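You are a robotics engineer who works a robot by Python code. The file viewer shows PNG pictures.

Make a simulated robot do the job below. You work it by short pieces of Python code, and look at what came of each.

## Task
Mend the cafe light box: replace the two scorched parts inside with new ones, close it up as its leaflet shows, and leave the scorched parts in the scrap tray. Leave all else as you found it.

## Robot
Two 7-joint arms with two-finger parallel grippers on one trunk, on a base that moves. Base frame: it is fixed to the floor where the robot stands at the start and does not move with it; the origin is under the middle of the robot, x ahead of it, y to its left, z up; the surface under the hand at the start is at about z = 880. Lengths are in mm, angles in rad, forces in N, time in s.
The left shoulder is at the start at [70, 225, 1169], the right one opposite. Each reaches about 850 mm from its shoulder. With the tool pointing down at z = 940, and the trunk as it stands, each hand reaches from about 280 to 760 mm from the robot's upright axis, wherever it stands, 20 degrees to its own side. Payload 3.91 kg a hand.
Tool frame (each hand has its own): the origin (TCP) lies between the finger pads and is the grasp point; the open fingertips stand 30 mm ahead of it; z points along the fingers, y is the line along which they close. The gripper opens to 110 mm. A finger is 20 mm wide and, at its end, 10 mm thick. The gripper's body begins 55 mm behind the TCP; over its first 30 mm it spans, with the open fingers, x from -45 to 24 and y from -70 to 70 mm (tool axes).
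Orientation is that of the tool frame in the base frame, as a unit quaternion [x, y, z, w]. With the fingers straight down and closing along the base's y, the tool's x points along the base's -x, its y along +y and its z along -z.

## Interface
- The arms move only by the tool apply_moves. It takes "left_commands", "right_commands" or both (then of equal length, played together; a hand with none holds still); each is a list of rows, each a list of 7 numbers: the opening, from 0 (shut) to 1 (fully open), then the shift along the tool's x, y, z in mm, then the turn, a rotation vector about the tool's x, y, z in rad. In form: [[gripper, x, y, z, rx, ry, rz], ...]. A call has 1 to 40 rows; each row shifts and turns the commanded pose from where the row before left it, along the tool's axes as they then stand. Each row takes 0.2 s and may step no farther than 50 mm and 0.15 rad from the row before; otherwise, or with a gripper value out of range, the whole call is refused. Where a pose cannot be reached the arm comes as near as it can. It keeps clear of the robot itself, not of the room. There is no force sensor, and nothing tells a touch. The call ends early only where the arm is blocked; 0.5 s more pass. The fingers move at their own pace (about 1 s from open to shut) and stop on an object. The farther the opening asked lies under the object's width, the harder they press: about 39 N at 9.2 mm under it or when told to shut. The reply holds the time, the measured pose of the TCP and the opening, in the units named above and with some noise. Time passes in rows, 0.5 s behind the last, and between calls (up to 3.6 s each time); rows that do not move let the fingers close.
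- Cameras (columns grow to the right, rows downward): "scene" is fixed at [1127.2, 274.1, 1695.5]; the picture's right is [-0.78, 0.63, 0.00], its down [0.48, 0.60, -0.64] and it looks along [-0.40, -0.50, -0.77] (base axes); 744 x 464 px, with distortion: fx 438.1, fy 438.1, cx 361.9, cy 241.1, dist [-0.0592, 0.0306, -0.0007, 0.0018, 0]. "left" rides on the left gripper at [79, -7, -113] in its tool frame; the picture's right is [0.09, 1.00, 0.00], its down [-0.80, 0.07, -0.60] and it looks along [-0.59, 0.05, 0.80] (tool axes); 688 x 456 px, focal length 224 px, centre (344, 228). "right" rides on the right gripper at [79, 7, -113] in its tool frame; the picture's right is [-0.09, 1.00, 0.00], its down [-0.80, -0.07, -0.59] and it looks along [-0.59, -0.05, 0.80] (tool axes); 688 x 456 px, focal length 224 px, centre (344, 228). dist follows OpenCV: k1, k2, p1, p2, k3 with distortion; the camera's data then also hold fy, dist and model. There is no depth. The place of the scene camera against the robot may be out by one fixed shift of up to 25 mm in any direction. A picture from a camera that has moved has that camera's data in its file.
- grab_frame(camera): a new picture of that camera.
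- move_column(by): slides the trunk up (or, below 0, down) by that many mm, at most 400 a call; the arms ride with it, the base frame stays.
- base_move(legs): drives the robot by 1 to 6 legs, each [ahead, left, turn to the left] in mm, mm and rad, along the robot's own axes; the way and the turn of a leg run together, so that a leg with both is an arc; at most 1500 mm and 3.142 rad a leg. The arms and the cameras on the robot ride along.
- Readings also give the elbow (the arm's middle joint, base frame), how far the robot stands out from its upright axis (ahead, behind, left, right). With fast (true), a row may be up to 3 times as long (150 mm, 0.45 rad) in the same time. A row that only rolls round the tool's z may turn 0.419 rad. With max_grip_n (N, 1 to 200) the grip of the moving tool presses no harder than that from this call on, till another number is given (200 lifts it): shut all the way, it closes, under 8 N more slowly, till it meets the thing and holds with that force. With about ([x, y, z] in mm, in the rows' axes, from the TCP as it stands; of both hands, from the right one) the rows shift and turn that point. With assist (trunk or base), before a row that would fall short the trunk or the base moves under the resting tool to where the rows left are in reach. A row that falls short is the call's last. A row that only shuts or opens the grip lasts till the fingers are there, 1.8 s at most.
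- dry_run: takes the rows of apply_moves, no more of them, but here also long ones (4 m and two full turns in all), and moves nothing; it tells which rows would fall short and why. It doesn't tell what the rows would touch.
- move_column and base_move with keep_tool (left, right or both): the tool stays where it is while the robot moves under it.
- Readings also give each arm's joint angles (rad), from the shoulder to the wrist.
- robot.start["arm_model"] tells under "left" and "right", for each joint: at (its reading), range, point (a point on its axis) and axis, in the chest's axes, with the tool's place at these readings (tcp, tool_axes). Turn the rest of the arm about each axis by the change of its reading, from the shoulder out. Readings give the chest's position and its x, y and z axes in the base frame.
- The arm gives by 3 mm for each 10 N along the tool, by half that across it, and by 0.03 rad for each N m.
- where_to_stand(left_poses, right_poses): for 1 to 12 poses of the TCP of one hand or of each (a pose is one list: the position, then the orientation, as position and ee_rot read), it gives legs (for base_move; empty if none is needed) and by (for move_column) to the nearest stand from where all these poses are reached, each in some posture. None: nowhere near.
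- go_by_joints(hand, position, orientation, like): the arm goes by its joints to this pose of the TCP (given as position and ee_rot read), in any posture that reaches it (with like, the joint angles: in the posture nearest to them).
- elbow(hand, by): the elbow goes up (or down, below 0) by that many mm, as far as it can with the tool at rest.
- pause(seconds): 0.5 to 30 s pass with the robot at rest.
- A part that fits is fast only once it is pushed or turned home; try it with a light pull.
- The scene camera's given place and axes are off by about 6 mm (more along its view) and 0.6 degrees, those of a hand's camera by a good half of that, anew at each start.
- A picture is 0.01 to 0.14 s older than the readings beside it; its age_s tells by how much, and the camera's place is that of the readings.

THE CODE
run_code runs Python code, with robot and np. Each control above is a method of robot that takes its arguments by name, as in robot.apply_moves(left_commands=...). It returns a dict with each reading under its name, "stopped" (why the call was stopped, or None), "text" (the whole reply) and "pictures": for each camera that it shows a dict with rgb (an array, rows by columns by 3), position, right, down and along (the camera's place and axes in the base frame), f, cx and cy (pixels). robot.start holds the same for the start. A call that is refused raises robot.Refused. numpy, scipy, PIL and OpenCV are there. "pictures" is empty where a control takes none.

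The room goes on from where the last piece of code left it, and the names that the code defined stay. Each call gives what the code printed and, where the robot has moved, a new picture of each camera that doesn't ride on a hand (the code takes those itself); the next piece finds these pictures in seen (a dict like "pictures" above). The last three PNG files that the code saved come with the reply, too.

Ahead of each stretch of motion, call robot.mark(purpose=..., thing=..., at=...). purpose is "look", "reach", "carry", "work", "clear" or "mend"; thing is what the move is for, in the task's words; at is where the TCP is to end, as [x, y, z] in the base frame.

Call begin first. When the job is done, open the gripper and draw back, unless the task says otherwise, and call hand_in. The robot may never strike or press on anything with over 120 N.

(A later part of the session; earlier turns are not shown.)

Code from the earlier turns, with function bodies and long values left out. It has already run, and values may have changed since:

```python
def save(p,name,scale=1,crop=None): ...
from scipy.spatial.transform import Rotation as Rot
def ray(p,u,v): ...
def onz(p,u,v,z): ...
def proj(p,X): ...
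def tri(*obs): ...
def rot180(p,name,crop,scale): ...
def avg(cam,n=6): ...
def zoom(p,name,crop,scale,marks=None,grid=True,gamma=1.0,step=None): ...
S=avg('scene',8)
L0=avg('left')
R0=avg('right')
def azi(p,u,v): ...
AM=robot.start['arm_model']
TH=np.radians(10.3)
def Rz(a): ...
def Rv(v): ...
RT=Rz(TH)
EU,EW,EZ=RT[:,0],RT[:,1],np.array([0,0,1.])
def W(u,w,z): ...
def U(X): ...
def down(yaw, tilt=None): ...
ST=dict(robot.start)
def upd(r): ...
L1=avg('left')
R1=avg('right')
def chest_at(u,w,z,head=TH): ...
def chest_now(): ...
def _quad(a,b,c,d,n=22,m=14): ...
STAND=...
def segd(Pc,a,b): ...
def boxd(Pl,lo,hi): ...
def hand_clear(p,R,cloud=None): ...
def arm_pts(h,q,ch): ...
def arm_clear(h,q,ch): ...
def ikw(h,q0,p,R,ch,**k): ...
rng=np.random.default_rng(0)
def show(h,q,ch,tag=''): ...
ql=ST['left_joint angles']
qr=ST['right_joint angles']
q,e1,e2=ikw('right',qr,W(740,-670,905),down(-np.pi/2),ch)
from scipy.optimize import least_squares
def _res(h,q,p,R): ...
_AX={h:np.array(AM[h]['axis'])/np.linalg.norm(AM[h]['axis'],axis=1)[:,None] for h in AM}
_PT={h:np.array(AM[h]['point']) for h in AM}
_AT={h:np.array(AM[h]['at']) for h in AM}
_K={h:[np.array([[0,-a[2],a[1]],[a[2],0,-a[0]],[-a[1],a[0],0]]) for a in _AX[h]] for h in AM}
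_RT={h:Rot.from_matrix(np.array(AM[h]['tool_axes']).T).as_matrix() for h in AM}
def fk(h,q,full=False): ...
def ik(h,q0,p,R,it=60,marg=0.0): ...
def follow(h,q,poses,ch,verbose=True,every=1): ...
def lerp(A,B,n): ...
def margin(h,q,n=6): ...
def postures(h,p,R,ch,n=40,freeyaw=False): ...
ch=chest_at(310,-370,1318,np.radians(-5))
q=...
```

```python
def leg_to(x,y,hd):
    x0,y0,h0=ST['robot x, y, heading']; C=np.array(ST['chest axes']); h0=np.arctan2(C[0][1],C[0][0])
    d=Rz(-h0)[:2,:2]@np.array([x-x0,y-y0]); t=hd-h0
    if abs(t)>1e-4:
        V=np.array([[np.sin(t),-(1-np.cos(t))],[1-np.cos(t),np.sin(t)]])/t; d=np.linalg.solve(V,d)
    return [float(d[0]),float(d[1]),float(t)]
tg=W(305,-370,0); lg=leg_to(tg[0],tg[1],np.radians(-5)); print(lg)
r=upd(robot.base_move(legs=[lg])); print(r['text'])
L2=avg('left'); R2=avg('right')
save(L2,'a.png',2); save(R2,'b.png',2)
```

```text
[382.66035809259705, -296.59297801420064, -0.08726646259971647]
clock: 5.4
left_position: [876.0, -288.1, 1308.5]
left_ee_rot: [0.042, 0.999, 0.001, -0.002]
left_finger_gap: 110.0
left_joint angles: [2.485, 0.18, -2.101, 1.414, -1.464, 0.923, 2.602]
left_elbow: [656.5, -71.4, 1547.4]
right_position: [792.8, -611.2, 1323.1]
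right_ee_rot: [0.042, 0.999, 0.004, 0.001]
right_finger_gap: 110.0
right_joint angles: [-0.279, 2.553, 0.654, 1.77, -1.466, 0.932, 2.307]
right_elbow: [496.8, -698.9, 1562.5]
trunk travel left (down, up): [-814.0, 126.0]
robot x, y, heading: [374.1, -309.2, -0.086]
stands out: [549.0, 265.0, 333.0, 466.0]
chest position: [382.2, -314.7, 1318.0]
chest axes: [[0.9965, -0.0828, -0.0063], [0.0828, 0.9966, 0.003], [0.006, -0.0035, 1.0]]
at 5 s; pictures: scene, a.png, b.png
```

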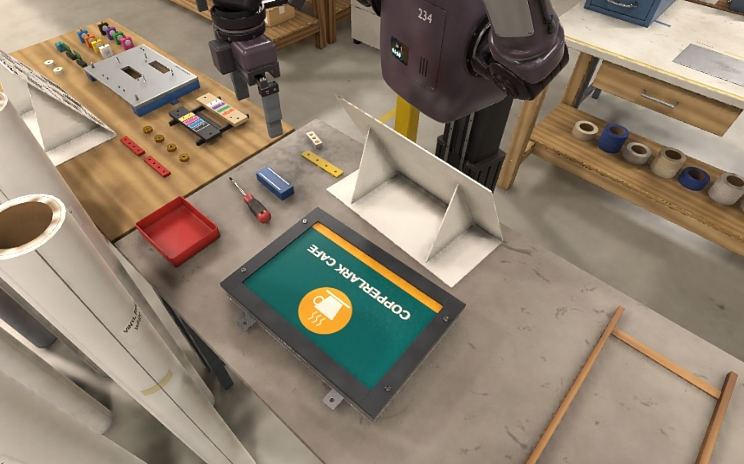

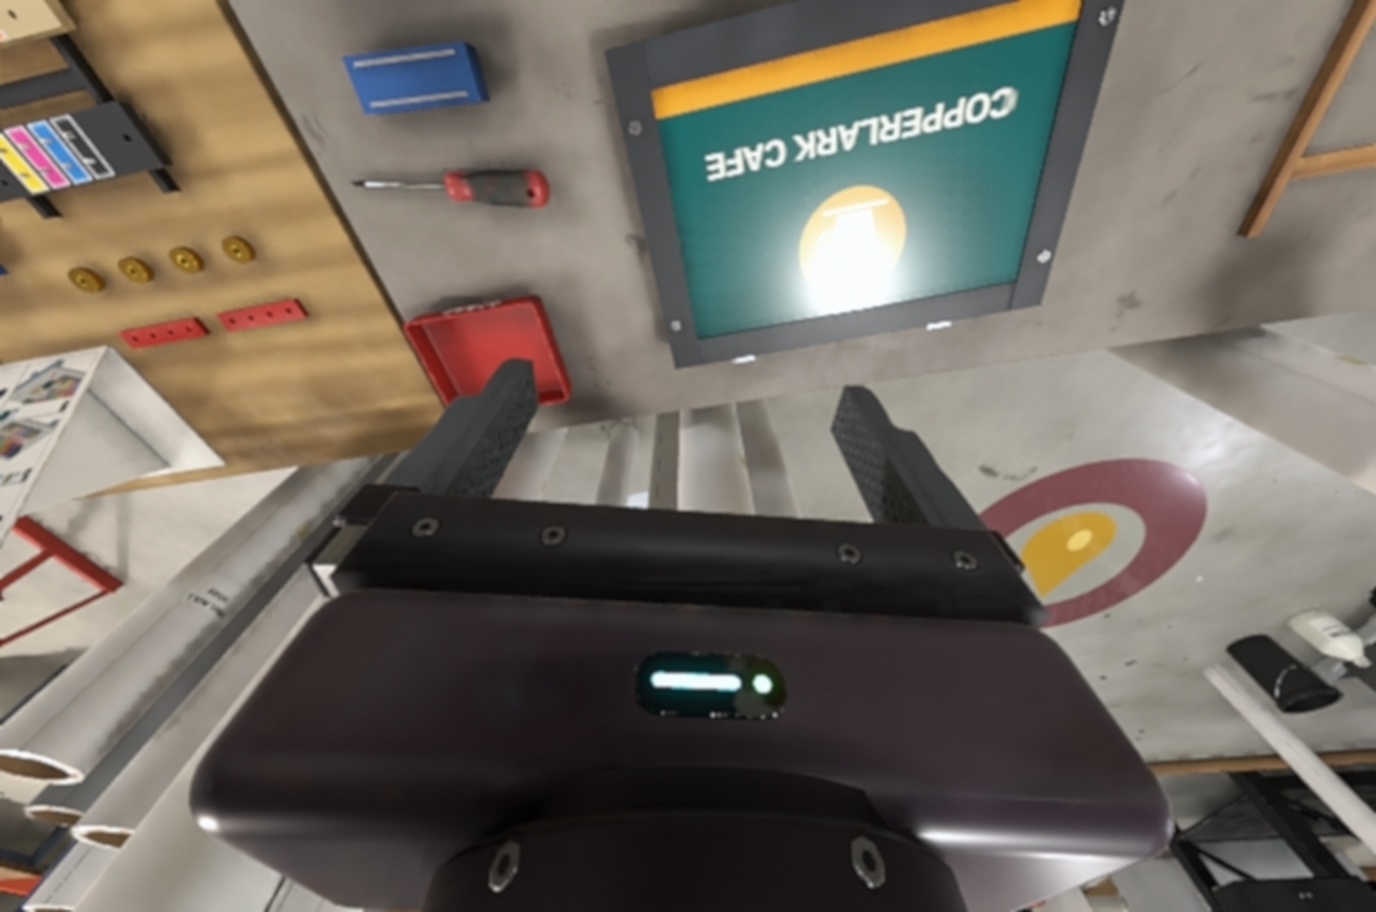

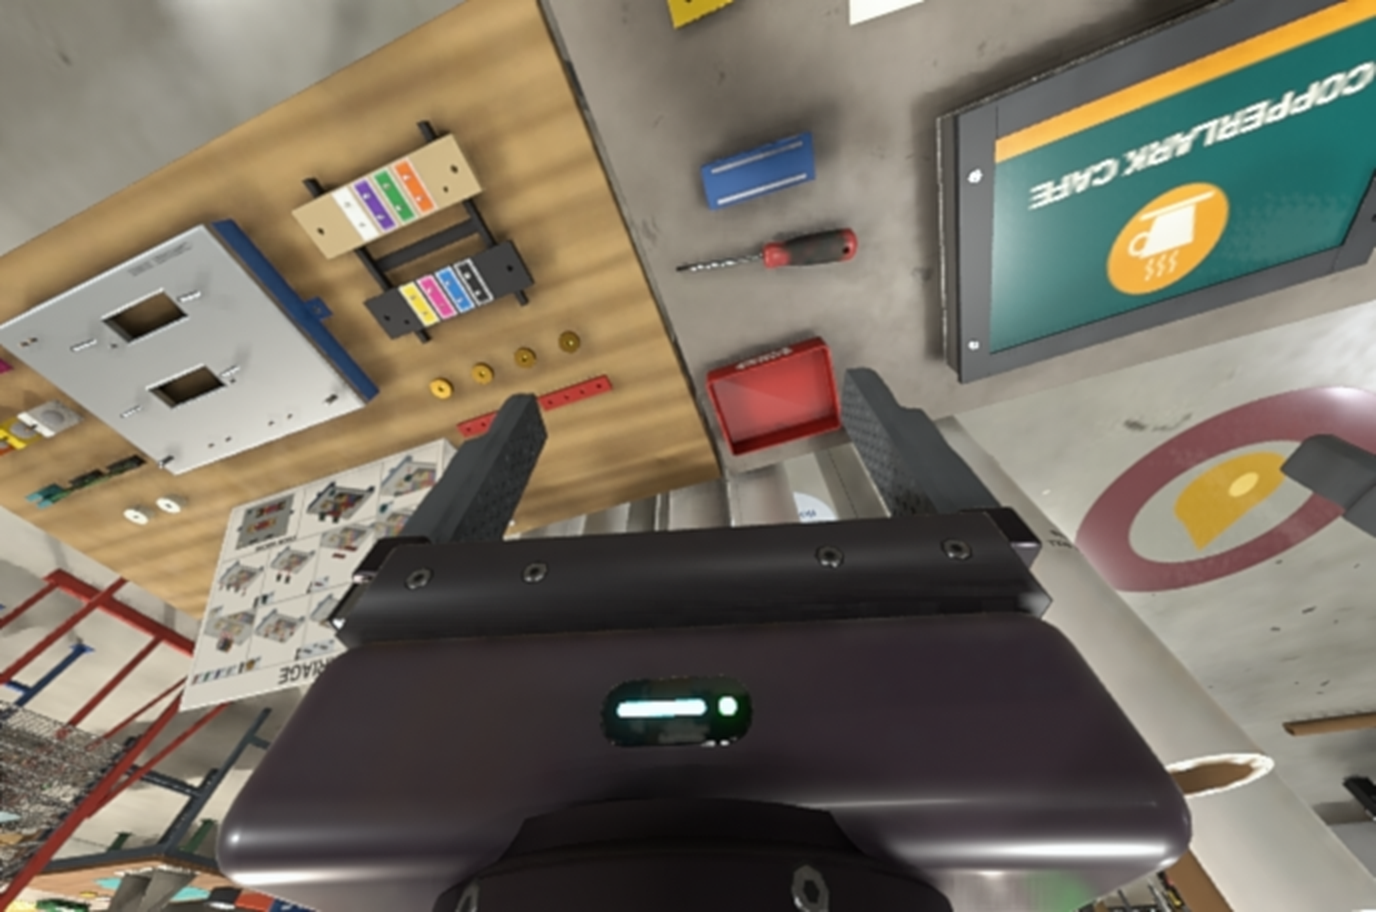

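```python
zoom(L2,'a.png',(160,0,370,190),7)
zoom(R2,'b.png',(320,0,530,200),7)
zoom(L2,'c.png',(460,0,688,180),6)
print('tip',U(tri((L2,176,92),(R2,338.5,134))[0]),tri((L2,176,92),(R2,338.5,134),(S,229,177))[1])
print('end',U(tri((L2,274,94.5),(R2,428,120.5))[0]))
print('hole',U(tri((L2,266.5,94),(R2,423,121))[0]),U(tri((L2,266.5,94),(R2,423,121),(S,261.3,212))[0]))
print('nr',U(tri((L2,317,63.5),(R2,487.5,88))[0]),U(tri((L2,317,63.5),(R2,487.5,88),(S,304,220.5))[0]))
print('fr',U(tri((L2,337.5,162.5),(R2,486.5,172))[0]))
```

```text
tip [ 718.5 -771.1  882.8] [8.6, 4.9, 10.5]
end [ 757.6 -571.7  893.3]
hole [ 753.4 -584.2  899.8] [ 753.7 -588.3  918.9]
nr [ 724.7 -469.5  938.7] [ 724.9 -473.6  949.3]
fr [ 904.  -468.1  937. ]
at 5 s; pictures: a.png, b.png, c.png
```

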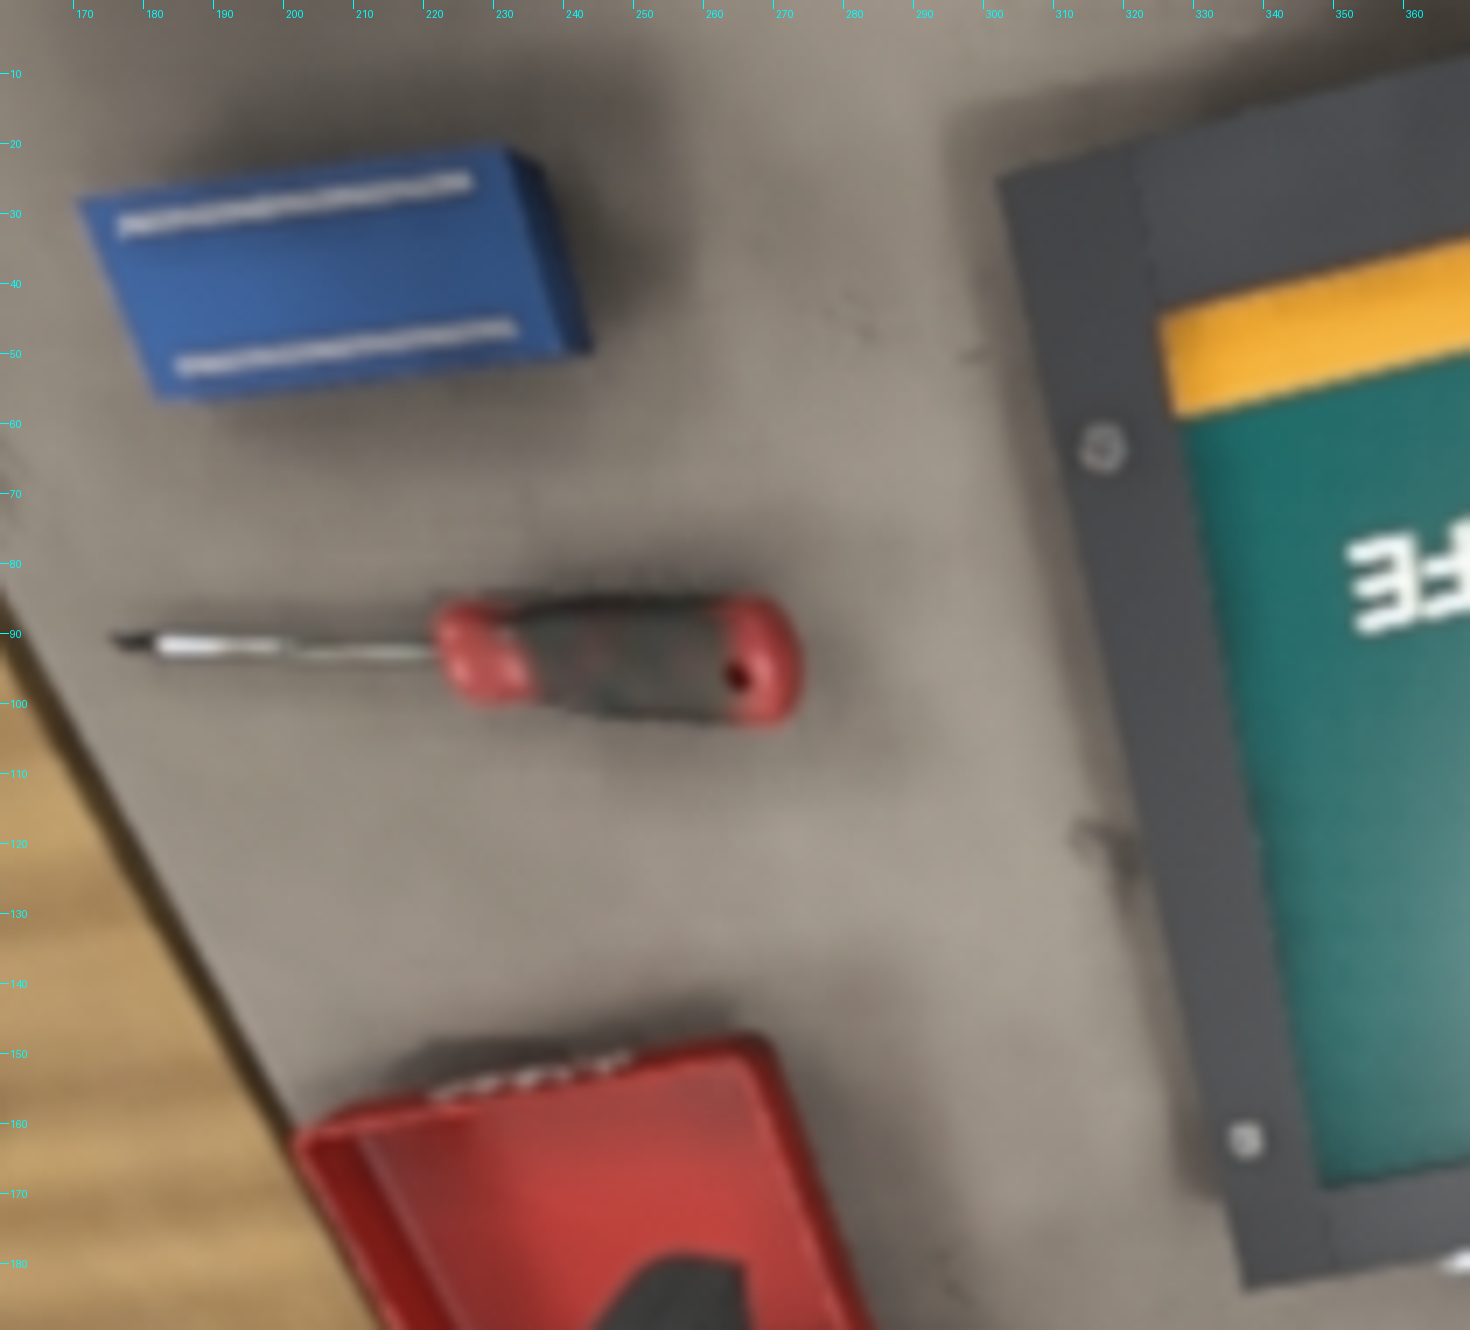

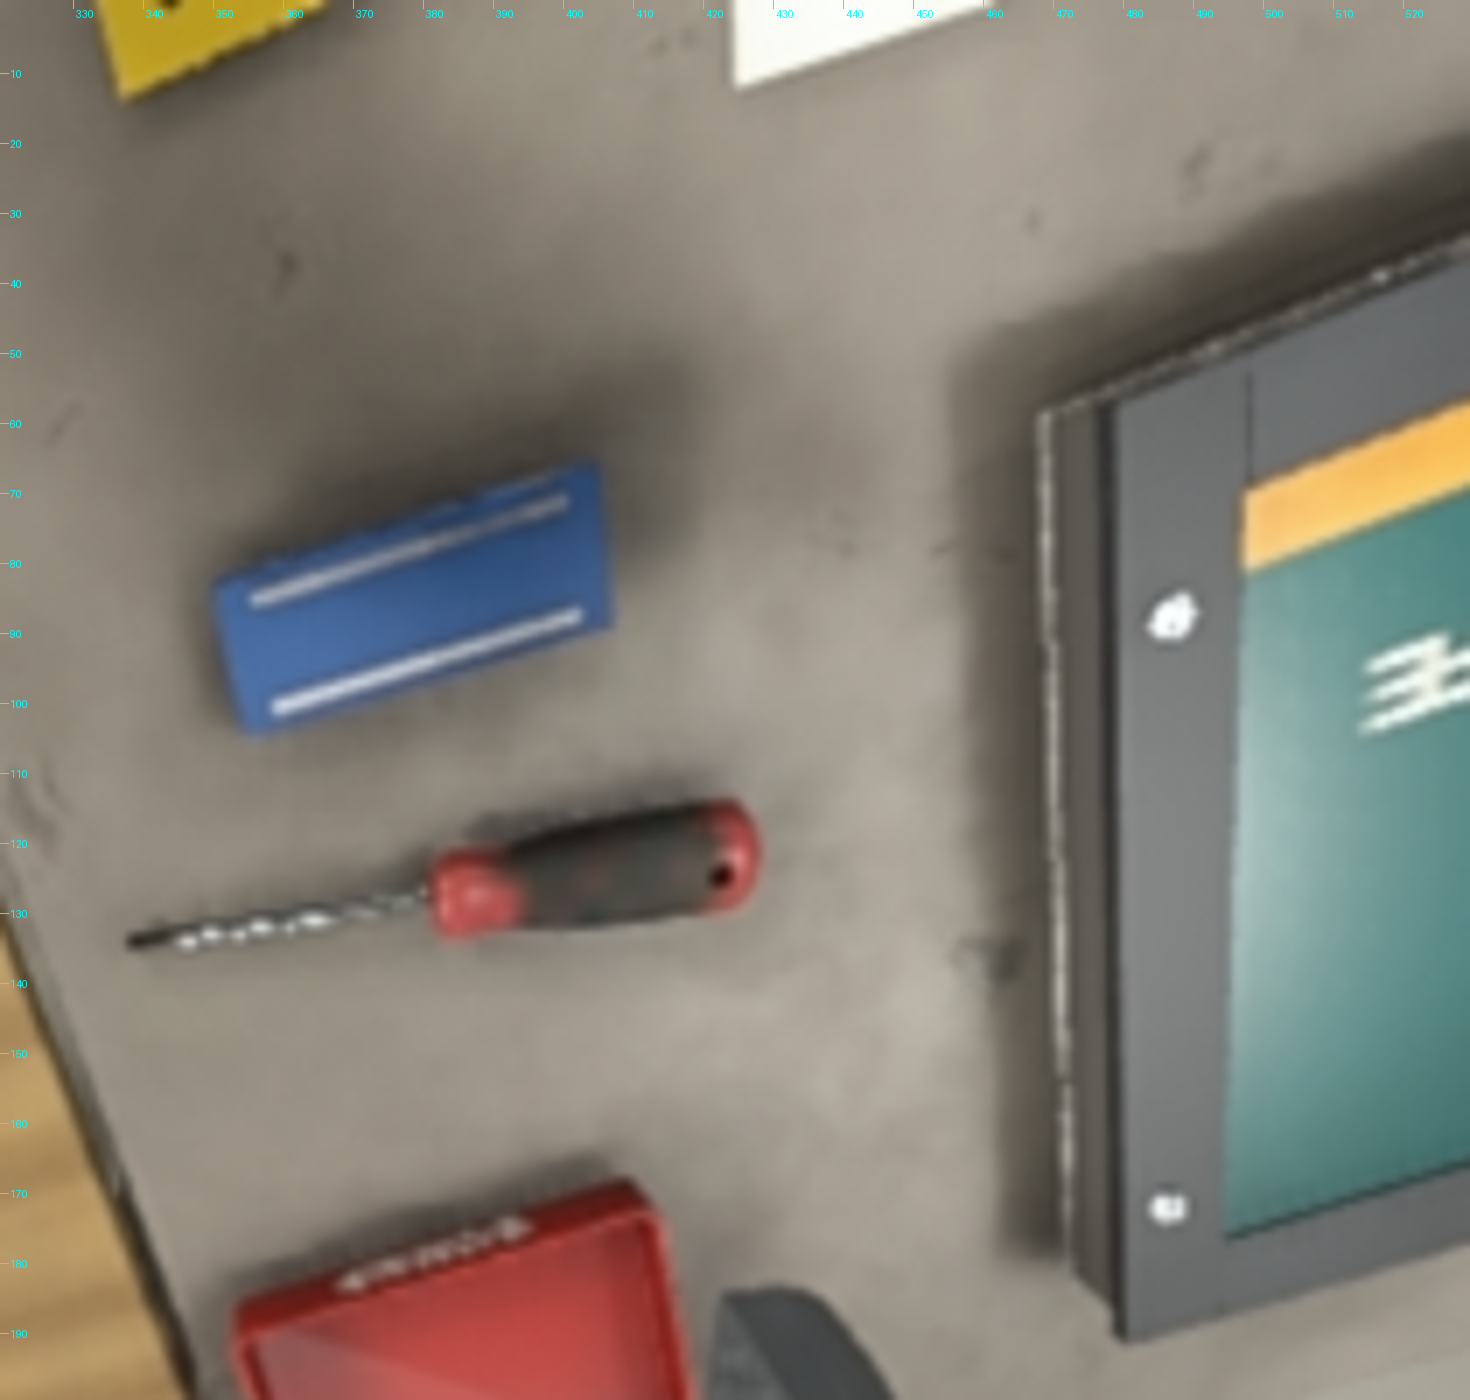

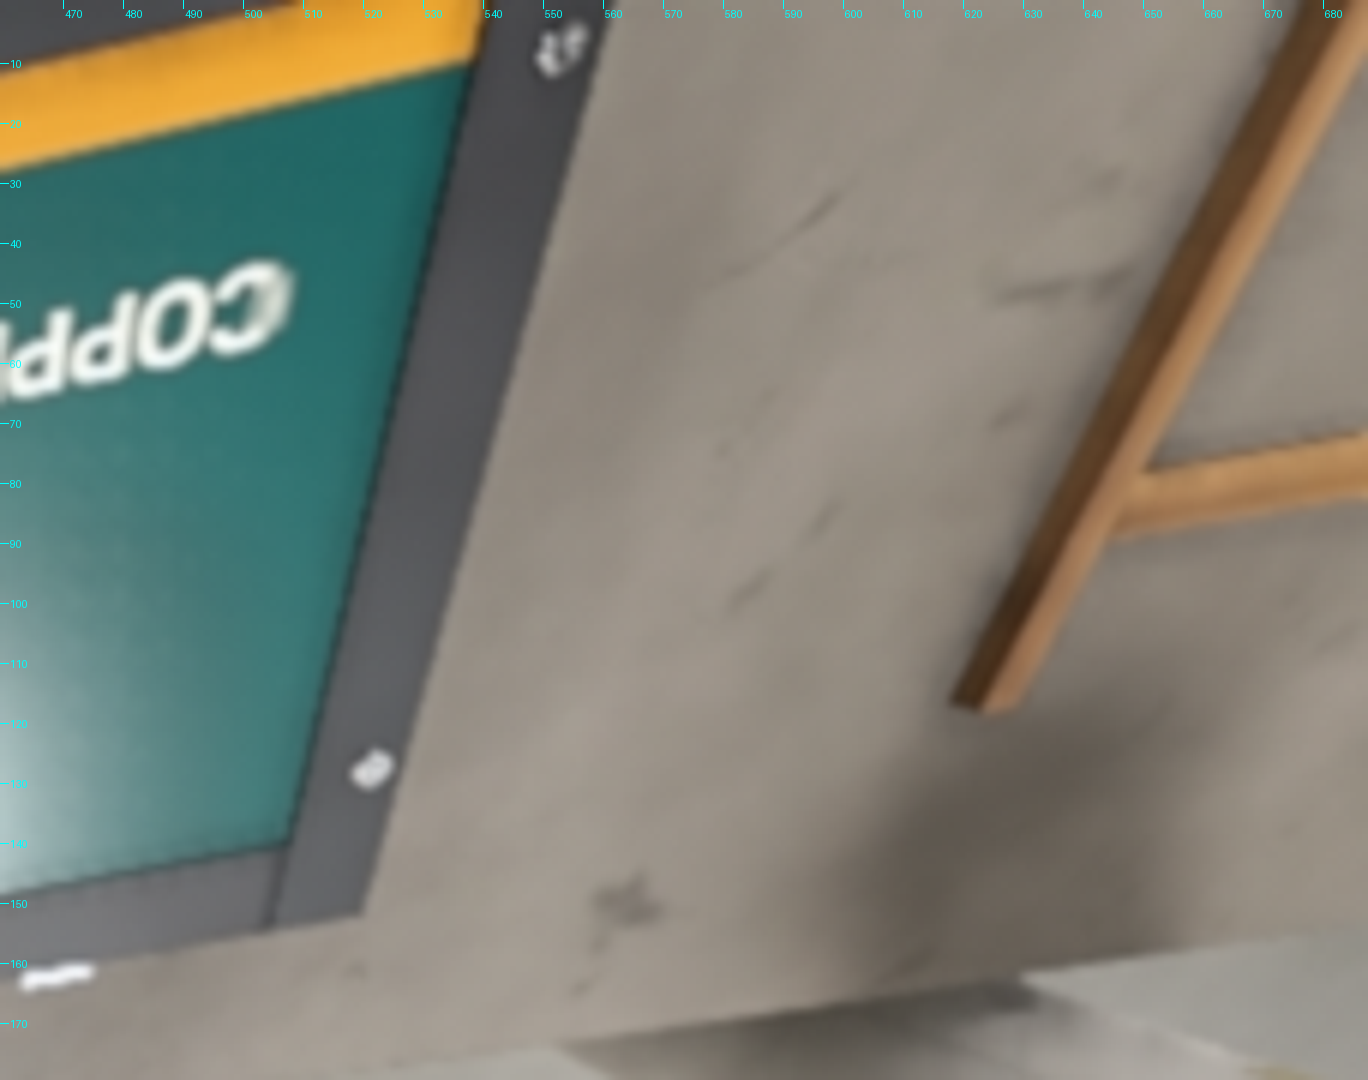

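```python
ch=chest_now()
for h in ['left','right']:
    print(arm_pts(h,ST[h+'_joint angles'],ch)[1],ST[h+'_position'])
q0=np.array(ST['right_joint angles'])
for z in [1030,1120]:
    qg,e1,e2=ikw('right',[1.55,0.55,-2.1,1.8,-1.0,0.0,0.9],W(743,-646,z),down(1.377),ch); show('right',qg,ch,f'{e1:.1f}')
    for t in np.linspace(0,1,9):
        q=q0+(qg-q0)*t; pts,p,R=arm_pts('right',q,ch); print(U(p),U(R[:,2]),U(pts[3]),np.round(arm_clear('right',q,ch)))
def cur(h): return np.array(ST[h+'_position'],float),Rot.from_quat(ST[h+'_ee_rot']).as_matrix()
def rows_of(A,poses,g):
    gs=g if np.ndim(g) else [g]*len(poses); rows=[]
    for (p,R),gg in zip(poses,gs):
        rows.append([float(gg),*map(float,A[1].T@(p-A[0])),*map(float,Rot.from_matrix(A[1].T@R).as_rotvec())]); A=(p,R)
    return rows
print(robot.dry_run(right_commands=rows_of(cur('right'),lerp(cur('right'),(W(743,-646,905),down(1.377)),14),1))['text'])
```

```text
[ 875.2 -286.8 1310.3] [876.0, -288.1, 1308.5]
[ 792.  -610.2 1324.7] [792.8, -611.2, 1323.1]
0.0  1.83  0.59 -1.99  1.75 -1.27  0.16  1.07 elbow [ 534. -826. 1375.] clear arm 190 hand 158
[ 670.1 -742.  1324.7] [ 0.  0. -1.] [ 372.5 -786.5 1559. ] [202. 243.]
[ 628.  -850.9 1322.1] [ 0.2  0.1 -1. ] [ 295.1 -829.2 1523.1] [202. 297.]
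[ 593.1 -909.5 1269.5] [ 0.3  0.2 -0.9] [ 246.6 -864.3 1459.3] [202. 314.]
[ 594.5 -910.4 1191.6] [ 0.3  0.3 -0.9] [ 238.2 -890.9 1384.7] [202. 294.]
[ 630.4 -859.9 1121.2] [ 0.3  0.5 -0.8] [ 270.6 -907.3 1319.6] [202. 249.]
[ 676.6 -777.7 1075.8] [ 0.2  0.6 -0.8] [ 333.9 -911.  1281.2] [202. 206.]
[ 709.8 -694.1 1050.9] [ 0.1  0.5 -0.9] [ 411.2 -899.5 1279.3] [201. 172.]
[ 726.8 -642.2 1034.8] [-0.   0.3 -0.9] [ 483.2 -871.2 1313.5] [196. 161.]
[ 743. -646. 1030.] [ 0. -0. -1.] [ 534.  -825.8 1374.6] [190. 158.]
0.0  2.00  0.61 -1.91  1.77 -1.42  0.32  1.06 elbow [ 518. -825. 1417.] clear arm 201 hand 161
[ 670.1 -742.  1324.7] [ 0.  0. -1.] [ 372.5 -786.5 1559. ] [202. 243.]
[ 624.6 -845.3 1331. ] [ 0.2  0.1 -1. ] [ 290.9 -827.6 1524. ] [202. 297.]
[ 589.3 -899.1 1288.4] [ 0.3  0.2 -0.9] [ 240.7 -862.  1459.7] [202. 312.]
[ 592.7 -898.4 1222.9] [ 0.3  0.4 -0.9] [ 233.3 -889.1 1385.4] [202. 289.]
[ 630.9 -849.9 1167.1] [ 0.3  0.5 -0.8] [ 268.6 -906.9 1323.3] [202. 241.]
[ 678.2 -771.9 1136. ] [ 0.2  0.6 -0.8] [ 334.6 -912.1 1291.9] [202. 191.]
[ 711.6 -692.8 1123.2] [ 0.1  0.6 -0.8] [ 411.5 -901.4 1300.4] [202. 160.]
[ 728.6 -643.4 1116.6] [-0.   0.3 -0.9] [ 478.3 -872.5 1346.1] [200. 154.]
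[ 743. -646. 1120.] [ 0.  0. -1.] [ 518.4 -824.8 1416.6] [201. 161.]
right hand would fall short: row 11, 12, 13, 14 (row 11: joint 1, 2 at its end (1 is at the shoulder); short by 12.0 mm and 0.035 rad; another posture of the arm reaches the last pose; with assist the robot looks for a place from which the rows are in reach)
at 5 s; pictures: scene
```

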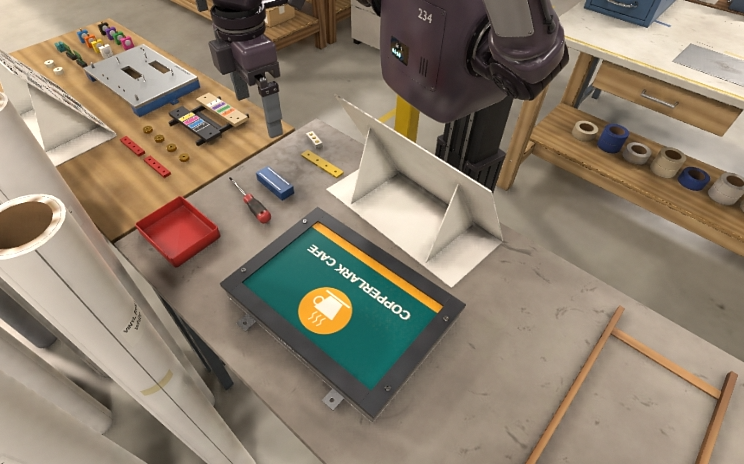

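```python
def quat(R): return [float(x) for x in Rot.from_matrix(R).as_quat()]
def fl(v): return [float(x) for x in v]
CMD={h:cur(h) for h in ['left','right']}; GR={'left':1.0,'right':1.0}
def status(hs=('left','right')):
    ch=chest_now()
    for h in hs:
        p,R=cur(h); q=ST[h+'_joint angles']
        print(h,'at',U(p),'off',U(p-CMD[h][0]),'rot off mrad',1000*U(Rot.from_matrix(R@CMD[h][1].T).as_rotvec()),'gap',ST[h+'_finger_gap'],'q',' '.join(f'{x:.2f}' for x in q),'clear',np.round(arm_clear(h,q,ch)))
def goj(h,p,R,like=None):
    kw=dict(hand=h,position=fl(p),orientation=quat(R))
    if like is not None: kw['like']=fl(like)
    r=upd(robot.go_by_joints(**kw)); CMD[h]=(np.array(p,float),R); return r
VIEWS={'S':('scene',S,None)}
def shot(h,name=None,n=5):
    p=avg(h,n); p['cam']=h
    if h!='scene': p['tcp']=cur(h)
    if name: VIEWS[name]=p
    return p
for nm,p,h in [('S',S,'scene'),('L0',L0,'left'),('R0',R0,'right'),('L1',L1,'left'),('R1',R1,'right'),('L2',L2,'left'),('R2',R2,'right')]:
    p['cam']=h; VIEWS[nm]=p
robot.mark(purpose='reach',thing='screwdriver',at=fl(W(743,-646,900)))
r=goj('right',W(743,-646,1010),down(1.377),[1.75,0.55,-2.05,1.72,-1.17,0.12,1.0]); print(r['text']); status()
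R3=shot('right','R3'); save(R3,'a.png',2); zoom(R3,'b.png',(230,0,450,260),5)
```

```text
clock: 11.9
left_position: [873.4, -284.8, 1309.3]
left_ee_rot: [0.042, 0.999, 0.0, -0.001]
left_finger_gap: 110.0
left_joint angles: [2.485, 0.173, -2.107, 1.407, -1.463, 0.929, 2.601]
left_elbow: [657.2, -72.5, 1549.5]
right_position: [846.9, -502.8, 1009.3]
right_ee_rot: [-0.702, 0.712, 0.002, 0.002]
right_finger_gap: 110.0
right_joint angles: [1.759, 0.6, -1.963, 1.717, -1.262, 0.11, 1.035]
right_elbow: [666.4, -713.2, 1357.3]
trunk travel left (down, up): [-814.0, 126.0]
robot x, y, heading: [373.6, -308.7, -0.086]
stands out: [557.0, 265.0, 335.0, 456.0]
chest position: [379.8, -309.5, 1318.9]
chest axes: [[0.9966, -0.0826, -0.0045], [0.0826, 0.9966, 0.0006], [0.0044, -0.001, 1.0]]
left at [ 808.4 -436.4 1309.3] off [-2.   3.7  0.8] rot off mrad [-2.4 -1.5  0. ] gap 110.0 q 2.48 0.17 -2.11 1.41 -1.46 0.93 2.60 clear [151. 284.]
right at [ 743.4 -646.1 1009.3] off [ 0.4 -0.1 -0.7] rot off mrad [ 5.6 -1.1 -0.1] gap 110.0 q 1.76 0.60 -1.96 1.72 -1.26 0.11 1.03 clear [190. 160.]
at 12 s; pictures: scene, a.png, b.png
```

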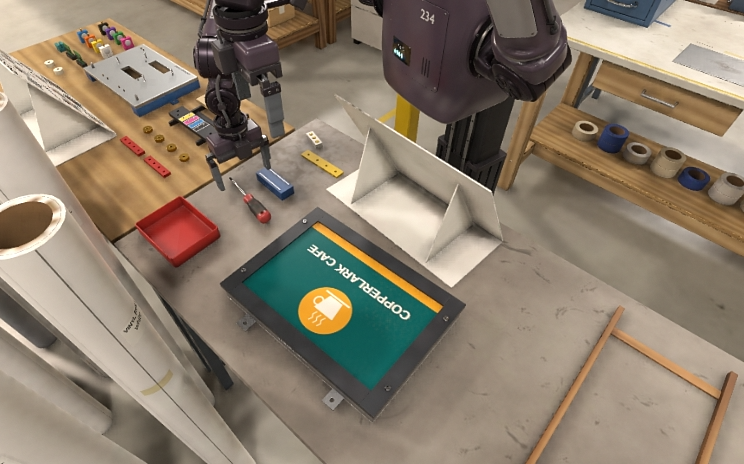

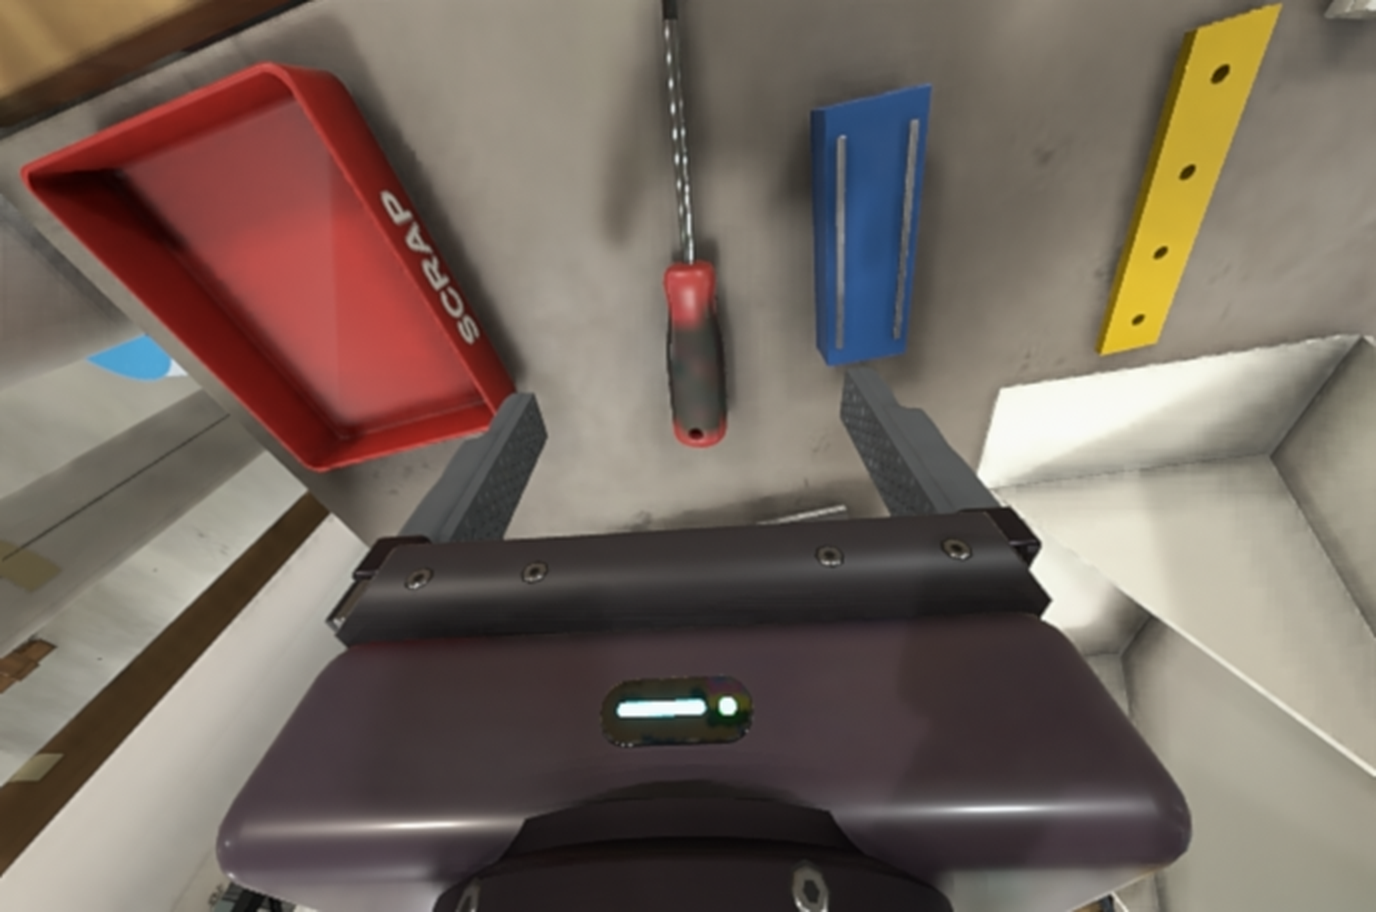

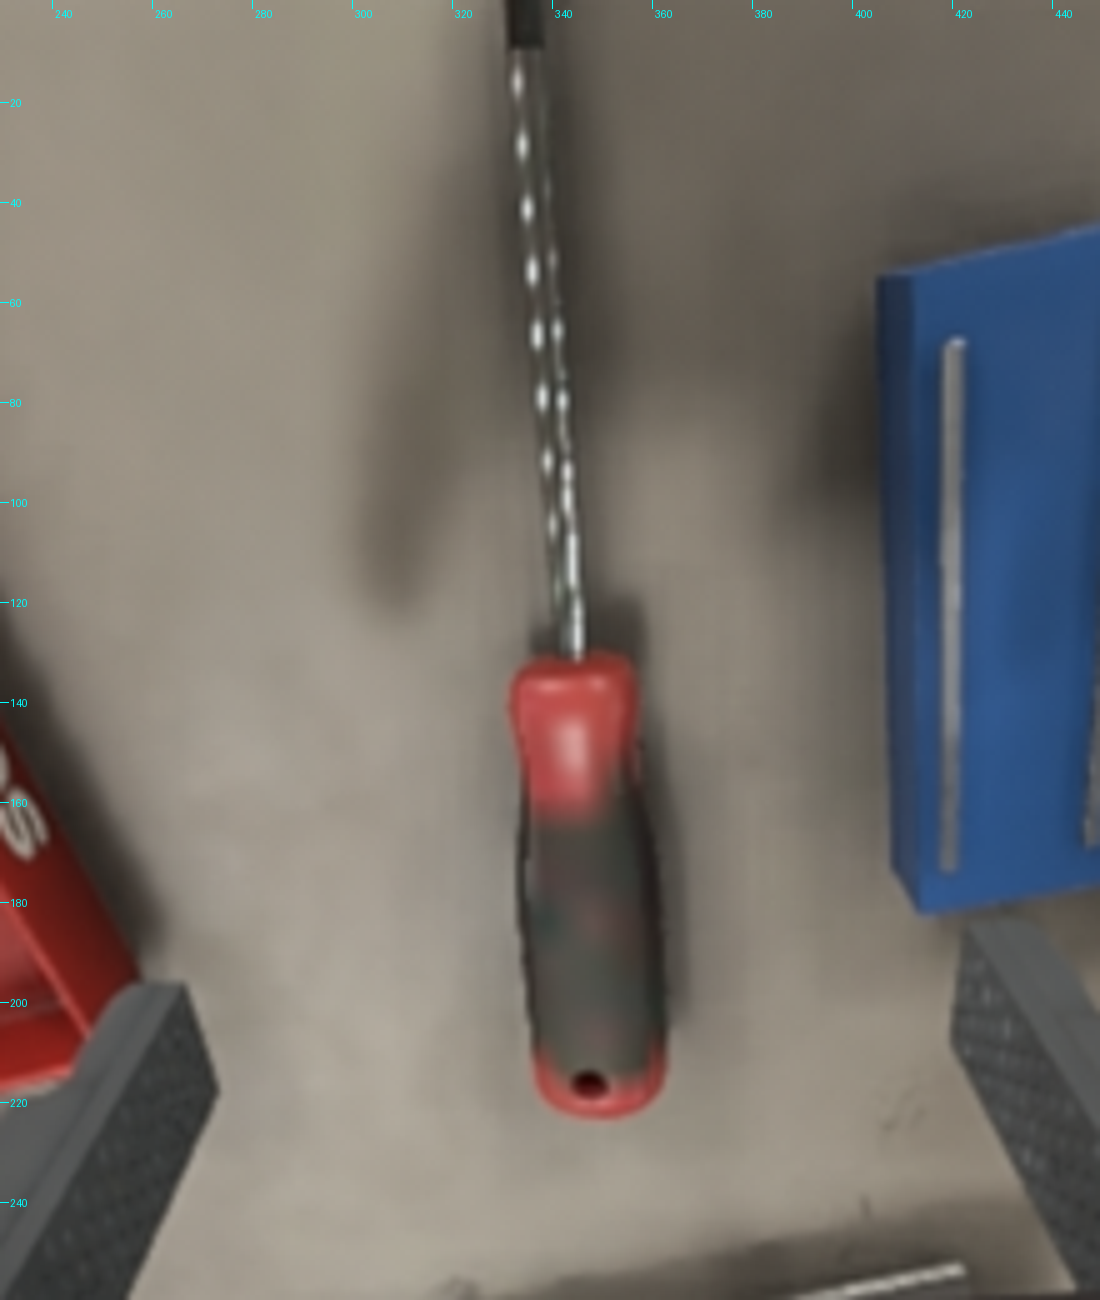

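```python
OBS={}
def ob(view,**k):
    for n,uv in k.items(): OBS[(view,n)]=uv
ob('L2',cnr=(301.9,24.9),cfr=(337.1,183.8),snr=(317.1,63.5),sfr=(337.5,162.4),dnr=(176.5,31.9),dnl=(226.9,25.2),dfr=(184.6,51.9),dfl=(233.4,46.2),hole=(264.8,96.2),tip=(175.2,90.9),snl=(553,7.5),sfl=(521.5,127.7),cfl=(520.2,152))
ob('R2',cnr=(479.1,56.8),cfr=(480.6,191.2),snr=(486.9,87.6),sfr=(486.2,172.1),dnr=(355.4,85.4),dnl=(400.6,70.9),dfr=(358.4,100.8),dfl=(402.6,87.4),hole=(422.4,124.8),tip=(337.5,134.1),stR=(424.5,12.4))
ob('R3',dfr=(420.3,67.3),dfl=(419.1,173.9),dnr=(457.2,59.3),dnl=(448.2,169.2),hole=(347.5,216.3),y1=(609.8,36.3),y2=(593.3,85.8),y3=(579.8,125.8),y4=(568.3,159.3),stR=(500.3,193.8))
ob('S',dnr=(267.4,167.3),dnl=(288.7,184.2),dfr=(258.9,172.6),dfl=(280.3,189.3),y1=(308.1,153.9),y2=(316.9,159.5),y3=(325.8,165.2),y4=(334.9,171.1),hole=(261.5,212.1),tip=(228.7,177.1),stR=(325.4,188.6),cnr=(317.2,206.2),snr=(304.2,220.5),l1=(310.3,133.9),l2=(313.4,137.3),l3=(316.5,140.9),snl=(445.5,318),sfl=(387.2,387.5),sfr=(243,269.3),cnl=(465.5,305),cfl=(374,418),cfr=(220,284),stL=(452,286.5))
ob('R0',l1=(165.1,209.8),l2=(175.1,210),l3=(185,210.4),y1=(208.3,225.4),y2=(222.4,222.3))
ob('L0',snl=(321.9,250),cnl=(324.5,226.9),stL=(294.3,193.5))
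CAL={c:np.zeros(6) for c in ['left','right','scene']}; PTS={}; VN={}
def cam(p,cal=None,vn=None):
    x=CAL[p['cam']] if cal is None else cal
    if vn is not None: x=x+vn
    B=np.array([p['right'],p['down'],p['along']],float).T; u_,_,vt=np.linalg.svd(B); B=u_@vt
    q=dict(p); q['position']=np.array(p['position'])+B@x[:3]; B=B@Rv(x[3:]); q['right'],q['down'],q['along']=B.T; return q
VSIG={'L2':(1.5,0.003),'R2':(1.5,0.003),'S':(0.01,1e-5)}
EXTRA=[]
def BA(verbose=True):
    names=sorted({n for v,n in OBS if sum(1 for (_,m) in OBS if m==n)>=2}); vs=sorted({v for v,n in OBS if n in names}); cs=['left','right','scene']
    X0=[PTS[n] if n in PTS else tri(*[(cam(VIEWS[v]),*uv) for (v,m),uv in OBS.items() if m==n])[0] for n in names]
    idx={n:i for i,n in enumerate(names)}
    by={v:([idx[n] for (vv,n) in OBS if vv==v and n in idx],np.array([uv for (vv,n),uv in OBS.items() if vv==v and n in idx])) for v in vs}
    sc=np.array([1,1,1,1e-3,1e-3,1e-3])
    def un(x): return {c:x[6*i:6*i+6]*sc for i,c in enumerate(cs)},{v:x[18+6*i:24+6*i]*sc for i,v in enumerate(vs)},x[18+6*len(vs):].reshape(-1,3)
    def res(x):
        cal,vn,X=un(x); r=[]
        for v in vs:
            p=VIEWS[v]; ii,uv=by[v]; r.append(((proj(cam(p,cal[p['cam']],vn[v]),X[ii])-uv)/0.4).ravel())
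        for v in vs:
            a,b=VSIG.get(v,(0.3,0.0012)); r.append(vn[v]/np.array([a]*3+[b]*3))
        for c in cs: r.append(cal[c]/np.array([15]*3+[0.008]*3 if c=='scene' else [2.5]*3+[0.005]*3))
        for f in EXTRA: r.append(np.atleast_1d(f(cal,{n:X[i] for n,i in idx.items()})))
        return np.concatenate(r)
    x0=np.r_[np.concatenate([CAL[c]/sc for c in cs]),np.zeros(6*len(vs)),np.ravel(X0)]
    s=least_squares(res,x0,loss='soft_l1',f_scale=2,max_nfev=30); cal,vn,X=un(s.x)
    CAL.update(cal); VN.update(vn); PTS.update({n:X[i] for n,i in idx.items()})
    cov=np.linalg.pinv(s.jac.T@s.jac); sd=np.sqrt(np.diag(cov))
    if verbose:
        for i,c in enumerate(cs): print(c,CAL[c]/sc,'sd',sd[6*i:6*i+6])
        for v in vs:
            p=VIEWS[v]; ii,uv=by[v]; e=np.atleast_2d(proj(cam(p,None,vn[v]),X[ii])-uv); print(v,'rms %.2f'%np.sqrt((e**2).mean()),vn[v]/sc,[names[i] for i,ee in zip(ii,e) if np.abs(ee).max()>1.0])
    return names
names=BA()
for n in names: print(n,U(PTS[n]))
```

```text
left [ 0.8 -0.2 -1.6  1.9 -1.  -1. ] sd [1.9 2.  2.1 3.8 3.6 3.2]
right [ 1.3 -1.7 -0.3  1.9  0.5 -2.3] sd [1.5 1.9 1.9 3.5 2.7 2.8]
scene [ 7.3 -0.2 28.3 -5.8  0.8 -7.9] sd [4.3 4.4 3.7 3.6 4.2 4.2]
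L0 rms 0.08 [ 0.   0.  -0.  -0.   0.2 -0.1] []
L2 rms 0.11 [-0.3 -0.2 -0.5  0.9 -1.5  0.1] []
R0 rms 0.06 [ 0.   0.   0.  -0.2  0.1 -0.1] []
R2 rms 0.16 [ 0.4 -0.3  0.   1.  -0.7  1.2] []
R3 rms 0.09 [-0.  -0.  -0.   0.1  0.  -0.2] []
S rms 0.16 [ 0. -0.  0. -0.  0. -0.] []
cfl [949.1 -71.7 930.7]
cfr [ 952.3 -478.5  933. ]
cnl [663.3 -76.2 930.6]
cnr [ 667.5 -481.5  935.9]
dfl [ 670.3 -613.8  907. ]
dfr [ 662.5 -703.6  907.8]
dnl [ 642.3 -611.6  907.9]
dnr [ 635.3 -701.   908.8]
hole [ 753.6 -586.7  910.9]
l1 [ 446.  -734.2  893.4]
l2 [ 451.9 -715.   893.6]
l3 [ 458.1 -696.   893.8]
sfl [895.4 -86.8 935.7]
sfr [ 899.7 -468.   938.6]
snl [716.4 -88.6 935.6]
snr [ 721.  -469.4  939.4]
stL [ 612.5 -132.   882.8]
stR [ 573.8 -549.5  883.1]
tip [ 713.8 -770.8  886.8]
y1 [ 508.3 -680.1  885.9]
y2 [ 508.9 -645.1  886. ]
y3 [ 509.2 -610.4  885.6]
y4 [ 509.8 -575.7  885.3]
at 12 s; pictures: none, as the robot has not moved
```

```python
c3=cam(R3,None,VN['R3'])
for v,a,b,z in [(9,331.3,338.3,887.5),(130,340,347,891),(140,331.3,357.3,891.5),(152,333.5,355,892),(165,333.2,358.5,892.5),(175,332.7,361,893),(190,333.5,362.5,894),(210,336,363,895),(222.5,349,349.1,895)]:
    A_,B_=onz(c3,a,v,z),onz(c3,b,v,z); print(v,U((A_+B_)/2),np.linalg.norm(A_-B_).round(1))
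cL=cam(L2,None,VN['L2']); cR=cam(R2,None,VN['R2']); cS=cam(S)
print('end',U(tri((cL,273.8,94),(cR,427.9,121))[0]))
print('collar',U(tri((cL,222.5,92.3),(cR,381.3,127.8),(c3,343.5,130.5))[0]))
print('black',tri((cL,181.6,91.4),(cR,344.3,133.4),(c3,334.8,8.7),(cS,231.7,180)), U(tri((cL,181.6,91.4),(cR,344.3,133.4),(c3,334.8,8.7),(cS,231.7,180))[0]))
```

```text
9 [ 716.6 -756.1  887.5] 5.3
130 [ 733.9 -672.2  891. ] 6.8
140 [ 735.7 -663.1  891.5] 25.9
152 [ 739.  -651.8  892. ] 22.1
165 [ 741.1 -638.3  892.5] 26.8
175 [ 743.  -627.4  893. ] 30.8
190 [ 746.5 -610.1  894. ] 32.8
210 [ 751.7 -584.6  895. ] 32.3
222.5 [ 757.  -567.1  895. ] 0.1
end [ 753.5 -571.3  898.4]
collar [ 733.  -672.3  896.1]
black (array([ 840.5, -615.3,  888.6]), [1.5, 1.0, 0.5, 1.1]) [ 716.9 -755.7  888.6]
at 12 s; pictures: none, as the robot has not moved
```

```python
SD_END=W(755,-571,897.0); SD_TIP=W(713.8,-770.8,887.0); SD_D=(SD_TIP-SD_END); SD_L=np.linalg.norm(SD_D); SD_D/=SD_L; print(SD_L)
def frame_xz(x,z):
    x=x/np.linalg.norm(x); z=z-x*(z@x); z/=np.linalg.norm(z); return np.array([x,np.cross(z,x),z]).T
def frame_zx(z,x):
    z=z/np.linalg.norm(z); x=x-z*(z@x); x/=np.linalg.norm(x); return np.array([x,np.cross(z,x),z]).T
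SR,SL=55.,27.
Rpick=frame_xz(SD_D,-EZ); Ppick=SD_END+SR*SD_D-19*Rpick[:,2]; print(U(Ppick))
def handover(c,el,az,camsign=1):
    # c: handle end; el: how far below level the tool points; az: heading of the tip
    hdir=Rz(az)@(-EW); d=np.cos(el)*hdir-np.sin(el)*EZ; n=-np.sin(el)*hdir-np.cos(el)*EZ
    Rr=frame_xz(d,n); pr=c+SR*d-19*n
    Rl=frame_zx(d,camsign*Rr[:,1]); pl=c+SL*d
    return (pr,Rr),(pl,Rl)
ch=chest_now()
for el in [45,60,75,90]:
  for c in [(760,-440,1150),(720,-450,1200)]:
    for az in [-0.27,0.1]:
        Hr,Hl=handover(W(*c),np.radians(el),az,-1)
        q,mc,me=follow('right',ST['right_joint angles'],lerp((Ppick+[0,0,100],Rpick),Hr,12),ch,False); show('right',q,ch,f'R el{el} {c} az{az} err{me} {mc}')
        q,mc,me=follow('left',ST['left_joint angles'],lerp(cur('left'),Hl,12),ch,False); show('left',q,ch,f'   L x={U(Hl[1][:,0])} err{me} {mc}')
```

```text
204.24857404642984
[ 743.7 -625.7  913.3]
R el45 (760, -440, 1150) az-0.27 err[0. 0.] [164.8 127.8]  1.60  0.84 -1.63  1.99 -0.79  0.30  1.27 elbow [ 481. -866. 1325.] clear arm 165 hand 128
   L x=[ 1.  -0.3 -0. ] err[247.4   1.3] [ 88.3 137.1]  1.45  0.56 -2.57  1.04 -1.47  2.01  3.00 elbow [ 731.  -94. 1271.] clear arm 88 hand 137
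R el45 (760, -440, 1150) az0.1 err[0. 0.] [184.8 155.7]  1.65  0.65 -1.66  1.68 -0.95  0.64  0.87 elbow [ 527. -833. 1336.] clear arm 190 hand 163
   L x=[ 1.   0.1 -0. ] err[0. 0.] [150.7 135.7]  2.29  0.75 -2.44  2.18 -0.23  0.12  0.21 elbow [ 672.  -32. 1457.] clear arm 151 hand 153
R el45 (720, -450, 1200) az-0.27 err[0. 0.] [155.3 101. ]  1.71  0.97 -1.57  2.15 -0.85  0.36  1.38 elbow [ 446. -883. 1344.] clear arm 155 hand 101
   L x=[ 1.  -0.3 -0. ] err[266.7   1.3] [ 97.5 128.8]  1.52  0.61 -2.57  1.19 -1.47  2.01  3.00 elbow [ 730.  -81. 1289.] clear arm 97 hand 129
R el45 (720, -450, 1200) az0.1 err[0. 0.] [180.9 121.3]  1.73  0.78 -1.60  1.86 -0.99  0.67  0.97 elbow [ 493. -856. 1353.] clear arm 199 hand 121
   L x=[ 1.   0.1 -0. ] err[0. 0.] [150.8 120. ]  2.39  0.79 -2.30  2.30 -0.36  0.12  0.36 elbow [ 654.  -19. 1472.] clear arm 151 hand 125
R el60 (760, -440, 1150) az-0.27 err[0. 0.] [152.8 122.8]  1.43  0.93 -1.63  1.98 -0.51  0.36  1.16 elbow [ 456. -878. 1290.] clear arm 153 hand 123
   L x=[ 1.  -0.3  0. ] err[261.2   1.4] [ 82.3 161.9]  1.41  0.52 -2.57  0.85 -1.47  2.01  3.00 elbow [ 732. -104. 1259.] clear arm 82 hand 162
R el60 (760, -440, 1150) az0.1 err[0. 0.] [185.2 155.9]  1.48  0.71 -1.63  1.65 -0.76  0.76  0.84 elbow [ 513. -843. 1297.] clear arm 186 hand 162
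   L x=[ 1.   0.1 -0. ] err[0. 0.] [150.8 144.8]  2.36  0.56 -2.39  2.11 -0.43  0.25  0.36 elbow [ 671.  -79. 1494.] clear arm 151 hand 159
R el60 (720, -450, 1200) az-0.27 err[0. 0.] [133.3  93.1]  1.53  1.08 -1.59  2.17 -0.55  0.38  1.27 elbow [ 417. -894. 1311.] clear arm 133 hand 93
   L x=[ 1.  -0.3  0. ] err[280.8   1.5] [ 93.8 155.1]  1.49  0.57 -2.57  1.02 -1.47  2.01  3.00 elbow [ 732.  -90. 1281.] clear arm 94 hand 155
R el60 (720, -450, 1200) az0.1 err[0. 0.] [181.6 118.5]  1.55  0.86 -1.58  1.85 -0.77  0.76  0.95 elbow [ 476. -869. 1315.] clear arm 187 hand 119
   L x=[ 1.   0.1 -0. ] err[0. 0.] [150.8 126.7]  2.47  0.60 -2.25  2.21 -0.53  0.30  0.50 elbow [ 651.  -67. 1511.] clear arm 151 hand 129
R el75 (760, -440, 1150) az-0.27 err[0. 0.] [145.3 125.3]  1.24  0.94 -1.62  1.92 -0.24  0.47  1.08 elbow [ 445. -876. 1254.] clear arm 145 hand 125
   L x=[ 1.  -0.3 -0. ] err[283.2   1.5] [ 72.2 193.1]  1.34  0.46 -2.57  0.60 -1.47  2.01  3.00 elbow [ 731. -120. 1240.] clear arm 72 hand 193
R el75 (760, -440, 1150) az0.1 err[0. 0.] [178.1 156.1]  1.31  0.72 -1.58  1.59 -0.57  0.90  0.84 elbow [ 504. -843. 1256.] clear arm 178 hand 160
   L x=[ 1.   0.1 -0. ] err[0. 0.] [150.8 151.3]  2.41  0.35 -2.38  2.02 -0.57  0.43  0.45 elbow [ 663. -137. 1523.] clear arm 151 hand 161
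R el75 (720, -450, 1200) az-0.27 err[0. 0.] [118.4  86.5]  1.33  1.10 -1.62  2.13 -0.25  0.45  1.17 elbow [ 406. -895. 1282.] clear arm 118 hand 87
   L x=[ 1.  -0.3 -0. ] err[302.7   1.6] [ 88.2 187.7]  1.45  0.53 -2.57  0.81 -1.47  2.01  3.00 elbow [ 734. -103. 1270.] clear arm 88 hand 188
R el75 (720, -450, 1200) az0.1 err[0. 0.] [176.1 115.8]  1.36  0.88 -1.54  1.82 -0.54  0.87  0.96 elbow [ 466. -871. 1276.] clear arm 176 hand 116
   L x=[ 1.   0.1 -0. ] err[0. 0.] [150.8 136.7]  2.52  0.39 -2.24  2.10 -0.65  0.51  0.56 elbow [ 640. -123. 1543.] clear arm 151 hand 137
R el90 (760, -440, 1150) az-0.27 err[0. 0.] [134.9 126.5]  1.04  0.87 -1.59  1.82  0.02  0.61  1.04 elbow [ 446. -863. 1213.] clear arm 135 hand 127
   L x=[ 1.  -0.3  0. ] err[319.3   1.6] [ 36.4 237.9]  1.14  0.29 -2.57  0.03 -1.47  2.01  3.00 elbow [ 712. -167. 1181.] clear arm 36 hand 238
R el90 (760, -440, 1150) az0.1 err[0. 0.] [165.5 155.6]  1.12  0.68 -1.51  1.51 -0.38  1.04  0.86 elbow [ 498. -831. 1212.] clear arm 165 hand 157
   L x=[1.  0.1 0. ] err[0. 0.] [150.8 160. ]  2.45  0.12 -2.40  1.89 -0.67  0.64  0.48 elbow [ 646. -203. 1540.] clear arm 151 hand 165
R el90 (720, -450, 1200) az-0.27 err[0. 0.] [113.5  87.7]  1.13  1.04 -1.62  2.05  0.03  0.56  1.11 elbow [ 411. -887. 1246.] clear arm 113 hand 88
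   L x=[ 1.  -0.3  0. ] err[337.5   1.7] [ 73.4 232.2]  1.36  0.44 -2.57  0.47 -1.47  2.01  3.00 elbow [ 733. -129. 1244.] clear arm 75 hand 232
R el90 (720, -450, 1200) az0.1 err[0. 0.] [169.7 113. ]  1.15  0.85 -1.48  1.76 -0.32  0.98  0.99 elbow [ 462. -863. 1234.] clear arm 170 hand 113
   L x=[1.  0.1 0. ] err[0. 0.] [150.8 146.9]  2.57  0.16 -2.27  1.97 -0.74  0.73  0.56 elbow [ 621. -187. 1562.] clear arm 151 hand 148
at 12 s; pictures: none, as the robot has not moved
```

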